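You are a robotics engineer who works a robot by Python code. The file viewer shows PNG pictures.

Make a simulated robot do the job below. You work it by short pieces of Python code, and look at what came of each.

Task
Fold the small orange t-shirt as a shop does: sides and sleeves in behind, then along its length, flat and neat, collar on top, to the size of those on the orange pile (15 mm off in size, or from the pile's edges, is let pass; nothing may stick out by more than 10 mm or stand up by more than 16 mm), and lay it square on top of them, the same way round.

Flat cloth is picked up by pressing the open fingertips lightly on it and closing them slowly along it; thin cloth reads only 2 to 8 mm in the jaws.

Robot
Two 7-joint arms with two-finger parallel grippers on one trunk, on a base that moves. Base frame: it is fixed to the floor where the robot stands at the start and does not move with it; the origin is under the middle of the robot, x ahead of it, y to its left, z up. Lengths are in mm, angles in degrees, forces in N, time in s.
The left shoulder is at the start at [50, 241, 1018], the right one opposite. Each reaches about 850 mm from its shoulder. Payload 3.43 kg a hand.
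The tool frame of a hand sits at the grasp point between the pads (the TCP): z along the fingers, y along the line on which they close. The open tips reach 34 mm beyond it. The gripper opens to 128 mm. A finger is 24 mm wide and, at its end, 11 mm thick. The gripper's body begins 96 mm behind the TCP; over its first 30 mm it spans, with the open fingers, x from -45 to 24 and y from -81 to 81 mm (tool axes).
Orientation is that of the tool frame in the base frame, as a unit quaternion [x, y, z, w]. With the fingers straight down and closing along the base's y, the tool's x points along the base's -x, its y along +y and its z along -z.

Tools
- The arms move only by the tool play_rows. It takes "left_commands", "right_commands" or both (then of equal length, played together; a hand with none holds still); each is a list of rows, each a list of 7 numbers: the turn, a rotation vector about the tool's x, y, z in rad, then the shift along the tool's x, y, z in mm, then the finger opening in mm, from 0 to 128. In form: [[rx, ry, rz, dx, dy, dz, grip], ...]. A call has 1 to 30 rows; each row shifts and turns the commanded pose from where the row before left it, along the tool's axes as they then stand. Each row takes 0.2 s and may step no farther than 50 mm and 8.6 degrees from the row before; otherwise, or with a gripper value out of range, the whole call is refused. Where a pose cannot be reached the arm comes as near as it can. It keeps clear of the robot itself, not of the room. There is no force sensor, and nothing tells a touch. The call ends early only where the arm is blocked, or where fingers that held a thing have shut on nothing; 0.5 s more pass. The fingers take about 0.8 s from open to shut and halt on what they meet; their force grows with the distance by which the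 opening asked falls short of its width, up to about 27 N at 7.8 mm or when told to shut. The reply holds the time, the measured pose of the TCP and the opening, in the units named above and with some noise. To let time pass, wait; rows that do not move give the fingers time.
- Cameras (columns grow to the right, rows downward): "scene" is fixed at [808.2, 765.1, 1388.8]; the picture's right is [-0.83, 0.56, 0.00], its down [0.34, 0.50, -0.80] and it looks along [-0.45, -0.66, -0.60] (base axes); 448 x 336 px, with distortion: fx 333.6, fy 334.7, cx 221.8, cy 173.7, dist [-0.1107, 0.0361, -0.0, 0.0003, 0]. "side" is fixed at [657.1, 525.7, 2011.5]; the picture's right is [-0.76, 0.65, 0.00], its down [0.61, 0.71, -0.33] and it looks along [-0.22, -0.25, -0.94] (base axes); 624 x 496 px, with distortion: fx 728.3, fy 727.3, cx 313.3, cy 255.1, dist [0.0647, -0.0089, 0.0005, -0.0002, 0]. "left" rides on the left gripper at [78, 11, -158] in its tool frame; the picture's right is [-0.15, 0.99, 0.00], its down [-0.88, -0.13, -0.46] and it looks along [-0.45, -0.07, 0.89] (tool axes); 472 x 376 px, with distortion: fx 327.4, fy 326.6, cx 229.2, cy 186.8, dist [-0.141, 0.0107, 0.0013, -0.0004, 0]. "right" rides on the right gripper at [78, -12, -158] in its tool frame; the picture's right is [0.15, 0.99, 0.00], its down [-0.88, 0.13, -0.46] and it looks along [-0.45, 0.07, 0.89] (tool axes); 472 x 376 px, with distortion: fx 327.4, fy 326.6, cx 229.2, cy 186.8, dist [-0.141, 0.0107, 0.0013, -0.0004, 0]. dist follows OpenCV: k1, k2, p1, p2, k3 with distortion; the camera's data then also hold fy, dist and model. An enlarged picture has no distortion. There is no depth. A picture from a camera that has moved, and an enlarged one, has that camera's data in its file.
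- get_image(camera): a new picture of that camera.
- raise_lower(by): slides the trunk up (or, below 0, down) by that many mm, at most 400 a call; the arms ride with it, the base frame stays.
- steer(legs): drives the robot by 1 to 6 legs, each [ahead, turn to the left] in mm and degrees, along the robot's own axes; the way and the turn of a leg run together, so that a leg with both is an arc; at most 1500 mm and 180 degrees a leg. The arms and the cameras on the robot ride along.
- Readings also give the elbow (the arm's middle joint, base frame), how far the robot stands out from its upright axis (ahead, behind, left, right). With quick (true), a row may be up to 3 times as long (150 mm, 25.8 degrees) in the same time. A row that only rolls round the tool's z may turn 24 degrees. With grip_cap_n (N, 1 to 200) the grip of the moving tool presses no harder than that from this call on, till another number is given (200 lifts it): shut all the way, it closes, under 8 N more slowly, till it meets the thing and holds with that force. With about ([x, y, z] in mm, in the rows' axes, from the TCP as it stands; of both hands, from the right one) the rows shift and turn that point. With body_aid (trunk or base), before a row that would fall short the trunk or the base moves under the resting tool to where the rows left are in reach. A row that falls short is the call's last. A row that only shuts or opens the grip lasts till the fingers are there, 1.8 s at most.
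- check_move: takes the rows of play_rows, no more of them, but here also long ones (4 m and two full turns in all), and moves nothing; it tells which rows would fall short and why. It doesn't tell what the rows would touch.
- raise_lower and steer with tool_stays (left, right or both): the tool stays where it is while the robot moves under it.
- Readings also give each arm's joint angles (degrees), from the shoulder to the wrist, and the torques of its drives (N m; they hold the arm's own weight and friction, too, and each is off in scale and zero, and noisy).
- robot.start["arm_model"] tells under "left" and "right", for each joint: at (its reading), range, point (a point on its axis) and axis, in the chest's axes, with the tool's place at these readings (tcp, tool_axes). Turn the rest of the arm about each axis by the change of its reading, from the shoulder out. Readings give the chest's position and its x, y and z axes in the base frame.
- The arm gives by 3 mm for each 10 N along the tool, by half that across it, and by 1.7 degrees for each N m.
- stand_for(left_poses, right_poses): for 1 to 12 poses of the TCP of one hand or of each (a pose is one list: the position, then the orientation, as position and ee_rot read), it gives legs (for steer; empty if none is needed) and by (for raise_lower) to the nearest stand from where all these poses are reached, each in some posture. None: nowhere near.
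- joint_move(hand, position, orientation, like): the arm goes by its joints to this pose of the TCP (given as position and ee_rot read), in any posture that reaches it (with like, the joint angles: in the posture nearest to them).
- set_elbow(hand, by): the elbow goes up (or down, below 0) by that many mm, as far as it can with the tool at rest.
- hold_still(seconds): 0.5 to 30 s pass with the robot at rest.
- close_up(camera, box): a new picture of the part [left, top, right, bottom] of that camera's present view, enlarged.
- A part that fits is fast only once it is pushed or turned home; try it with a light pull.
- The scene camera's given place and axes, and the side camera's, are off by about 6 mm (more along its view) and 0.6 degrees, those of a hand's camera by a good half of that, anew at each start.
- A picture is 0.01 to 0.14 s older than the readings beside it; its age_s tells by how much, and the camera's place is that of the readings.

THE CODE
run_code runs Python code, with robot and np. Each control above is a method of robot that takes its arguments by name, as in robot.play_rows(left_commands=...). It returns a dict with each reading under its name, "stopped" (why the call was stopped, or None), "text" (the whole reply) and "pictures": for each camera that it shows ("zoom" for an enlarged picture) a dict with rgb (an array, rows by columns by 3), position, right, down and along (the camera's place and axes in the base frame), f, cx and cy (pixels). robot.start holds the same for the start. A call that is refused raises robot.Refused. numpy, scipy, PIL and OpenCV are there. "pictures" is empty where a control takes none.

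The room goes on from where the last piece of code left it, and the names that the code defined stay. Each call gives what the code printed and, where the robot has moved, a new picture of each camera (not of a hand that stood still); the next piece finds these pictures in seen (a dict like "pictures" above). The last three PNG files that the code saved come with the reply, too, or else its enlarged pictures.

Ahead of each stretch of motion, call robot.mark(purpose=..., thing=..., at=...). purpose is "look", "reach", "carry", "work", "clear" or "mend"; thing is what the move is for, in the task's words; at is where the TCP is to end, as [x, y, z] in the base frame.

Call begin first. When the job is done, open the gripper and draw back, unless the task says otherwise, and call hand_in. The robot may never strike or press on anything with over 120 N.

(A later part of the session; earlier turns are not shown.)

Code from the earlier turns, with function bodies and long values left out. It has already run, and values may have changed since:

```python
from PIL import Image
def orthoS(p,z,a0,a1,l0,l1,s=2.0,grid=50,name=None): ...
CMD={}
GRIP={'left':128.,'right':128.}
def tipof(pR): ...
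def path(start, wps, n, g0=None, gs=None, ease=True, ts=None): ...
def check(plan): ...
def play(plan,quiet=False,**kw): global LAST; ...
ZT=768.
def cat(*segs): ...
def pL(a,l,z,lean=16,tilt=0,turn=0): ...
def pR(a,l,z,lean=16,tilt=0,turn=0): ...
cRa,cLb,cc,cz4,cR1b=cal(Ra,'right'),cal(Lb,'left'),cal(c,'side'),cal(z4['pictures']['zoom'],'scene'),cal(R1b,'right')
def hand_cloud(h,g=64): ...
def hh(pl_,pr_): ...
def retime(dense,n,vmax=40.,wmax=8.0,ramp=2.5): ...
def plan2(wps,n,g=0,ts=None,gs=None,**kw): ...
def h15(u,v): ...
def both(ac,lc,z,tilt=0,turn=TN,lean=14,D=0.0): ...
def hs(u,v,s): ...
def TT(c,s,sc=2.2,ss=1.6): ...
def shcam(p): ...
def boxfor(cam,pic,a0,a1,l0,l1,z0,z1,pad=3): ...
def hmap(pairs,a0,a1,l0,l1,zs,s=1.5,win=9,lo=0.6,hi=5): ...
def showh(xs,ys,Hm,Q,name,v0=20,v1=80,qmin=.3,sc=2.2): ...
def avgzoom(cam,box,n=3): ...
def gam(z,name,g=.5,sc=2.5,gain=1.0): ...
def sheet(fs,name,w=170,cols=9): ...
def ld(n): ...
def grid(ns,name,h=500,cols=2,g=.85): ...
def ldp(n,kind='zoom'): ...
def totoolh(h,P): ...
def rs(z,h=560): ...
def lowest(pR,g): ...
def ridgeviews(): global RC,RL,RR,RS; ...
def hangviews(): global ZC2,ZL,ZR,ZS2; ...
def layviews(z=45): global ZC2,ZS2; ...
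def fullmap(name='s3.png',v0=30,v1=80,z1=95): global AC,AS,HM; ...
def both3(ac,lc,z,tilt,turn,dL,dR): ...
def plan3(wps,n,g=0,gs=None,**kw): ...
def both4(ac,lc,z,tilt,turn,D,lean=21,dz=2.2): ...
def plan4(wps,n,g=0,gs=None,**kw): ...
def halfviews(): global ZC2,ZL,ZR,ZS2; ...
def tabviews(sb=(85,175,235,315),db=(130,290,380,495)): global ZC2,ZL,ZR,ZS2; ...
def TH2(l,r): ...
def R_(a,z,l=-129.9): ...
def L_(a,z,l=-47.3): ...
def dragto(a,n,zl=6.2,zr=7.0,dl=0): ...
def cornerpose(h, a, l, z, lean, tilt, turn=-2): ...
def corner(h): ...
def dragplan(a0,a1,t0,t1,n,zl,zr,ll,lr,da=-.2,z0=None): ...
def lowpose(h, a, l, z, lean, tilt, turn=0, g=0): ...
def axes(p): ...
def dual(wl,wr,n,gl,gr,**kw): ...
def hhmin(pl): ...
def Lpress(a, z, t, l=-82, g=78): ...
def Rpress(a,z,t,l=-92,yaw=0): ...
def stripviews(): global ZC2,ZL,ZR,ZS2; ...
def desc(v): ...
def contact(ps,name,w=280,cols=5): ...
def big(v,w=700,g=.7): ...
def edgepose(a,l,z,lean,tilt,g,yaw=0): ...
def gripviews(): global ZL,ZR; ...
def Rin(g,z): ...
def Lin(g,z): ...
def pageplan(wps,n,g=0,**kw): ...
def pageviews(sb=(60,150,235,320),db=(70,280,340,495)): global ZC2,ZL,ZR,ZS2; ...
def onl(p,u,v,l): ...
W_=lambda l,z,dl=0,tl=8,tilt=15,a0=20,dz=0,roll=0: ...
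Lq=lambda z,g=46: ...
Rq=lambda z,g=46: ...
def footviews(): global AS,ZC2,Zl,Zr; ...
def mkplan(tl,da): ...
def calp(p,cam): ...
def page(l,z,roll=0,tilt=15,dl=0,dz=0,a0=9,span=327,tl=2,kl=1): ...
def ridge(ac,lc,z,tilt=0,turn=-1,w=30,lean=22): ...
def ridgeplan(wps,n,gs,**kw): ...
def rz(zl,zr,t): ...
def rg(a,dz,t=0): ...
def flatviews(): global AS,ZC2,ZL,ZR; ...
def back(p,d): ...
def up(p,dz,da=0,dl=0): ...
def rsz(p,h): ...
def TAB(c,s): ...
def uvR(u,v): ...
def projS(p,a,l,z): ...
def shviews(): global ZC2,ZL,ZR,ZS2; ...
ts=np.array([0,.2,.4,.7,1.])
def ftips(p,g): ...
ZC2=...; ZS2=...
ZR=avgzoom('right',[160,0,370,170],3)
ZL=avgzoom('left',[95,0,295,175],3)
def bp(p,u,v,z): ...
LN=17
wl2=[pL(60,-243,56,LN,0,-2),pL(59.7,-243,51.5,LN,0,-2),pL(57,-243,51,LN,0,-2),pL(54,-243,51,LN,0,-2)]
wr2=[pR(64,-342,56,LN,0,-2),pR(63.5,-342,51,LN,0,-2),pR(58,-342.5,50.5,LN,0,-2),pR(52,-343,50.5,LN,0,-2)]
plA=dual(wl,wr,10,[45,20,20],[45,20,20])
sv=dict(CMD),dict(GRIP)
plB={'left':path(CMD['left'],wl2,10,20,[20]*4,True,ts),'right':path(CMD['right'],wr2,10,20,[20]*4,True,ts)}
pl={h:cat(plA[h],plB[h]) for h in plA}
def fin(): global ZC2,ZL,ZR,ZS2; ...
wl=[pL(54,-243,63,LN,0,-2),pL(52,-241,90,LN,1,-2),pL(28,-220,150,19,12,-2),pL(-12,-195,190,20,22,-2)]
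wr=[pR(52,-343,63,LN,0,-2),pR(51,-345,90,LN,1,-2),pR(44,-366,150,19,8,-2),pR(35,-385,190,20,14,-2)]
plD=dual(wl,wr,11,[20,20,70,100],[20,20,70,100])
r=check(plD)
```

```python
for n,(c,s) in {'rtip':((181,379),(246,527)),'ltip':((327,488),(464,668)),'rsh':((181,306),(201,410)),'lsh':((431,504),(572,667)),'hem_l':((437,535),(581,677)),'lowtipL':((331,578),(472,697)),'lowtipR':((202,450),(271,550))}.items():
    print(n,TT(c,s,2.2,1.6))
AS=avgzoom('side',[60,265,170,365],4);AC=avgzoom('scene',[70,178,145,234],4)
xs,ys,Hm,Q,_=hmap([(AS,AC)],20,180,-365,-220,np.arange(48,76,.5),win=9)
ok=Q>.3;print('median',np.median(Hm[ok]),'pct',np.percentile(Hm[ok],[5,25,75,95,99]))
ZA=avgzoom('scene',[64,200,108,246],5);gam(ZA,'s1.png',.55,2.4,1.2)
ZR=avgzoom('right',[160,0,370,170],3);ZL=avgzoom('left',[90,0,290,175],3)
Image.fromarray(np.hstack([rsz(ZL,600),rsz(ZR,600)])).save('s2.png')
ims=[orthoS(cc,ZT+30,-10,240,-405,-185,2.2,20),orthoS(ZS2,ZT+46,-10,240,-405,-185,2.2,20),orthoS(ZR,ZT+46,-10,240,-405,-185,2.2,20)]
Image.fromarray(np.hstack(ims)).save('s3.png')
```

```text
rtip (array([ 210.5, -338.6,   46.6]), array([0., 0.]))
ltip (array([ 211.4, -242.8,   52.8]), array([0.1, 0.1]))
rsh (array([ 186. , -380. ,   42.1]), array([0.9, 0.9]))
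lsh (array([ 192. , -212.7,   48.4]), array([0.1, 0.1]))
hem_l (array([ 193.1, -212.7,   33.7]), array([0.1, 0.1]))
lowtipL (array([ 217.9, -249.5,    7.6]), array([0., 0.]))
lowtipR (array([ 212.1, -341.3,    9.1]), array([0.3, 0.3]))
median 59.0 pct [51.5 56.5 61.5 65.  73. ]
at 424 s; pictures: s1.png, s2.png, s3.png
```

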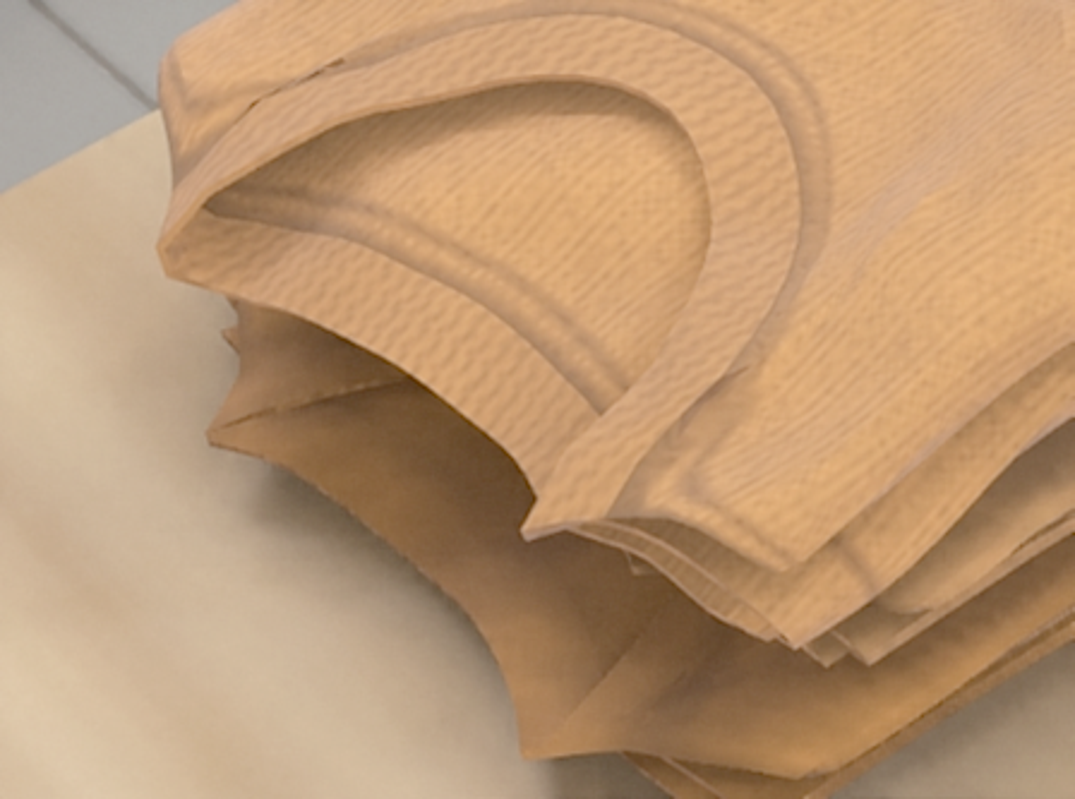

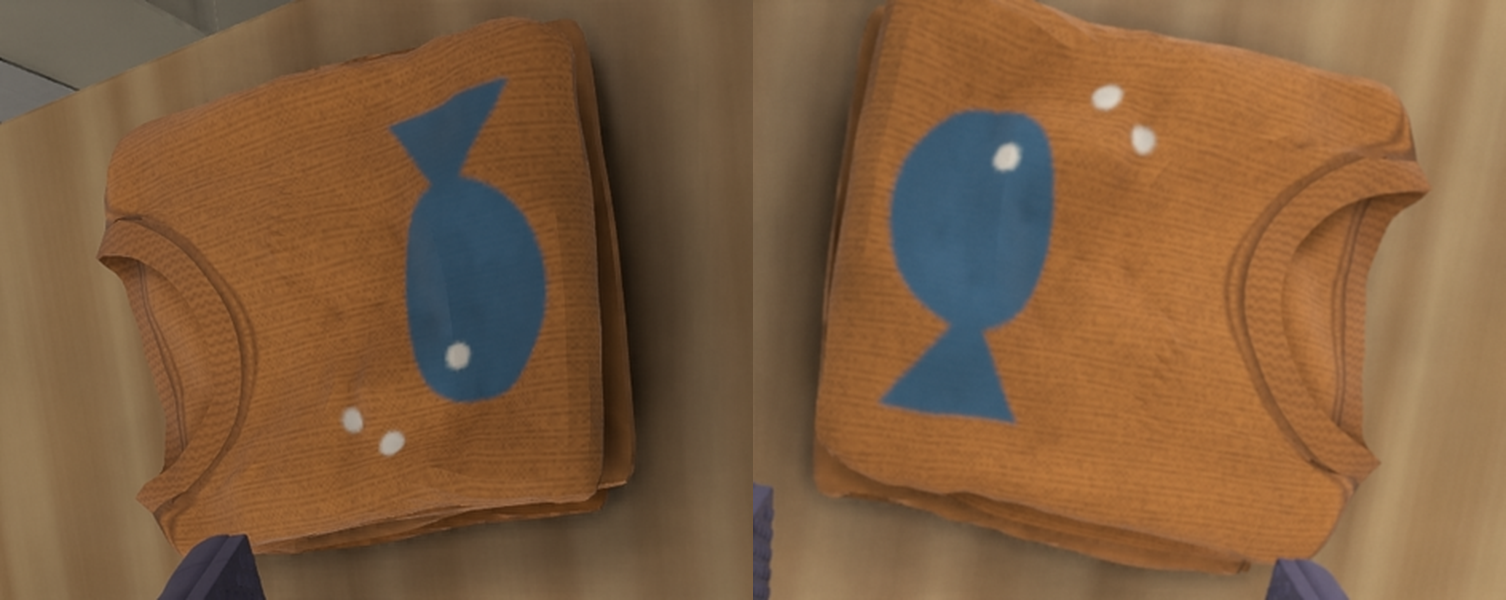

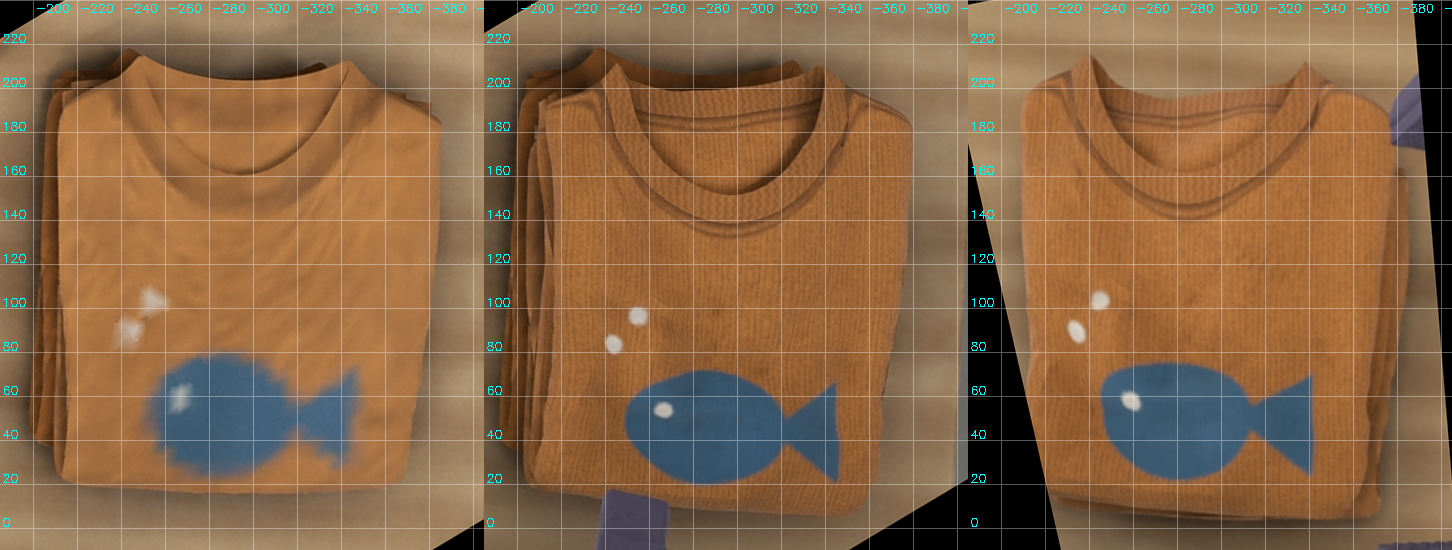

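```python
now={c:robot.get_image(camera=c)['pictures'][c]['rgb'] for c in ('scene','side')}
for c,nm,s in (('scene','s1.png',1.6),('side','s2.png',1.15)):
    im=np.hstack([robot.start['pictures'][c]['rgb'],now[c]]).astype(np.uint8)
    Image.fromarray(im).resize((int(im.shape[1]*s),int(im.shape[0]*s)),Image.LANCZOS).save(nm)
print('top shirt left tip now',[bp(ZA,*hs(640,572,2.4),z) for z in (26,30)])
for h in CMD:print(h,lowest(CMD[h],GRIP[h]),GRIP[h])
```

```text
top shirt left tip now [array([ 194.9, -249.9,   26. ]), array([ 196.5, -246. ,   30. ])]
left [ -66.6 -181.8  163.3] 100.0
right [ -23.6 -394.2  171.3] 100.0
at 424 s; pictures: s1.png, s2.png
```

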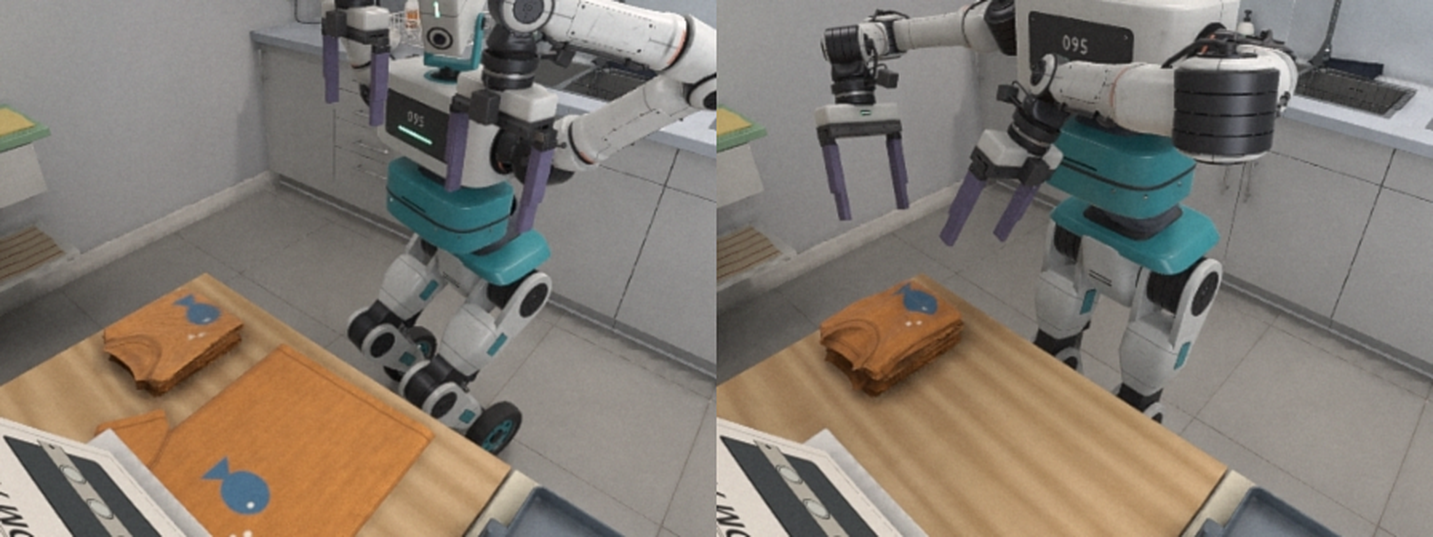

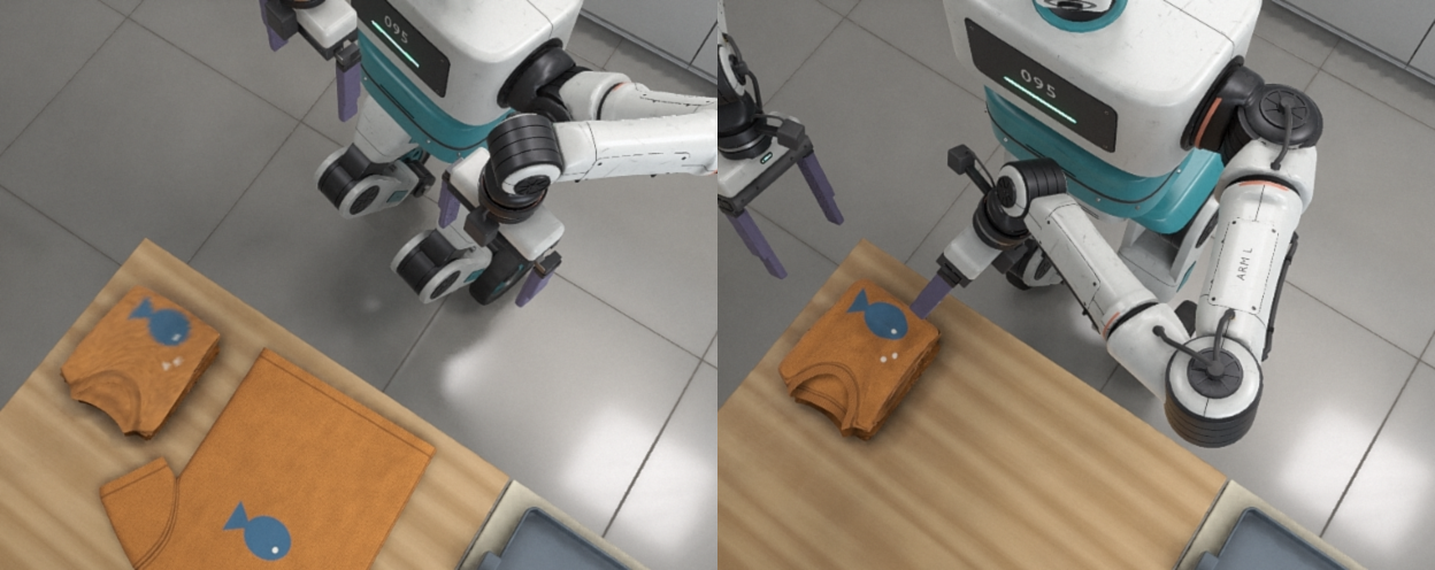

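Request:
hand_in()

```text
Handed in.
```

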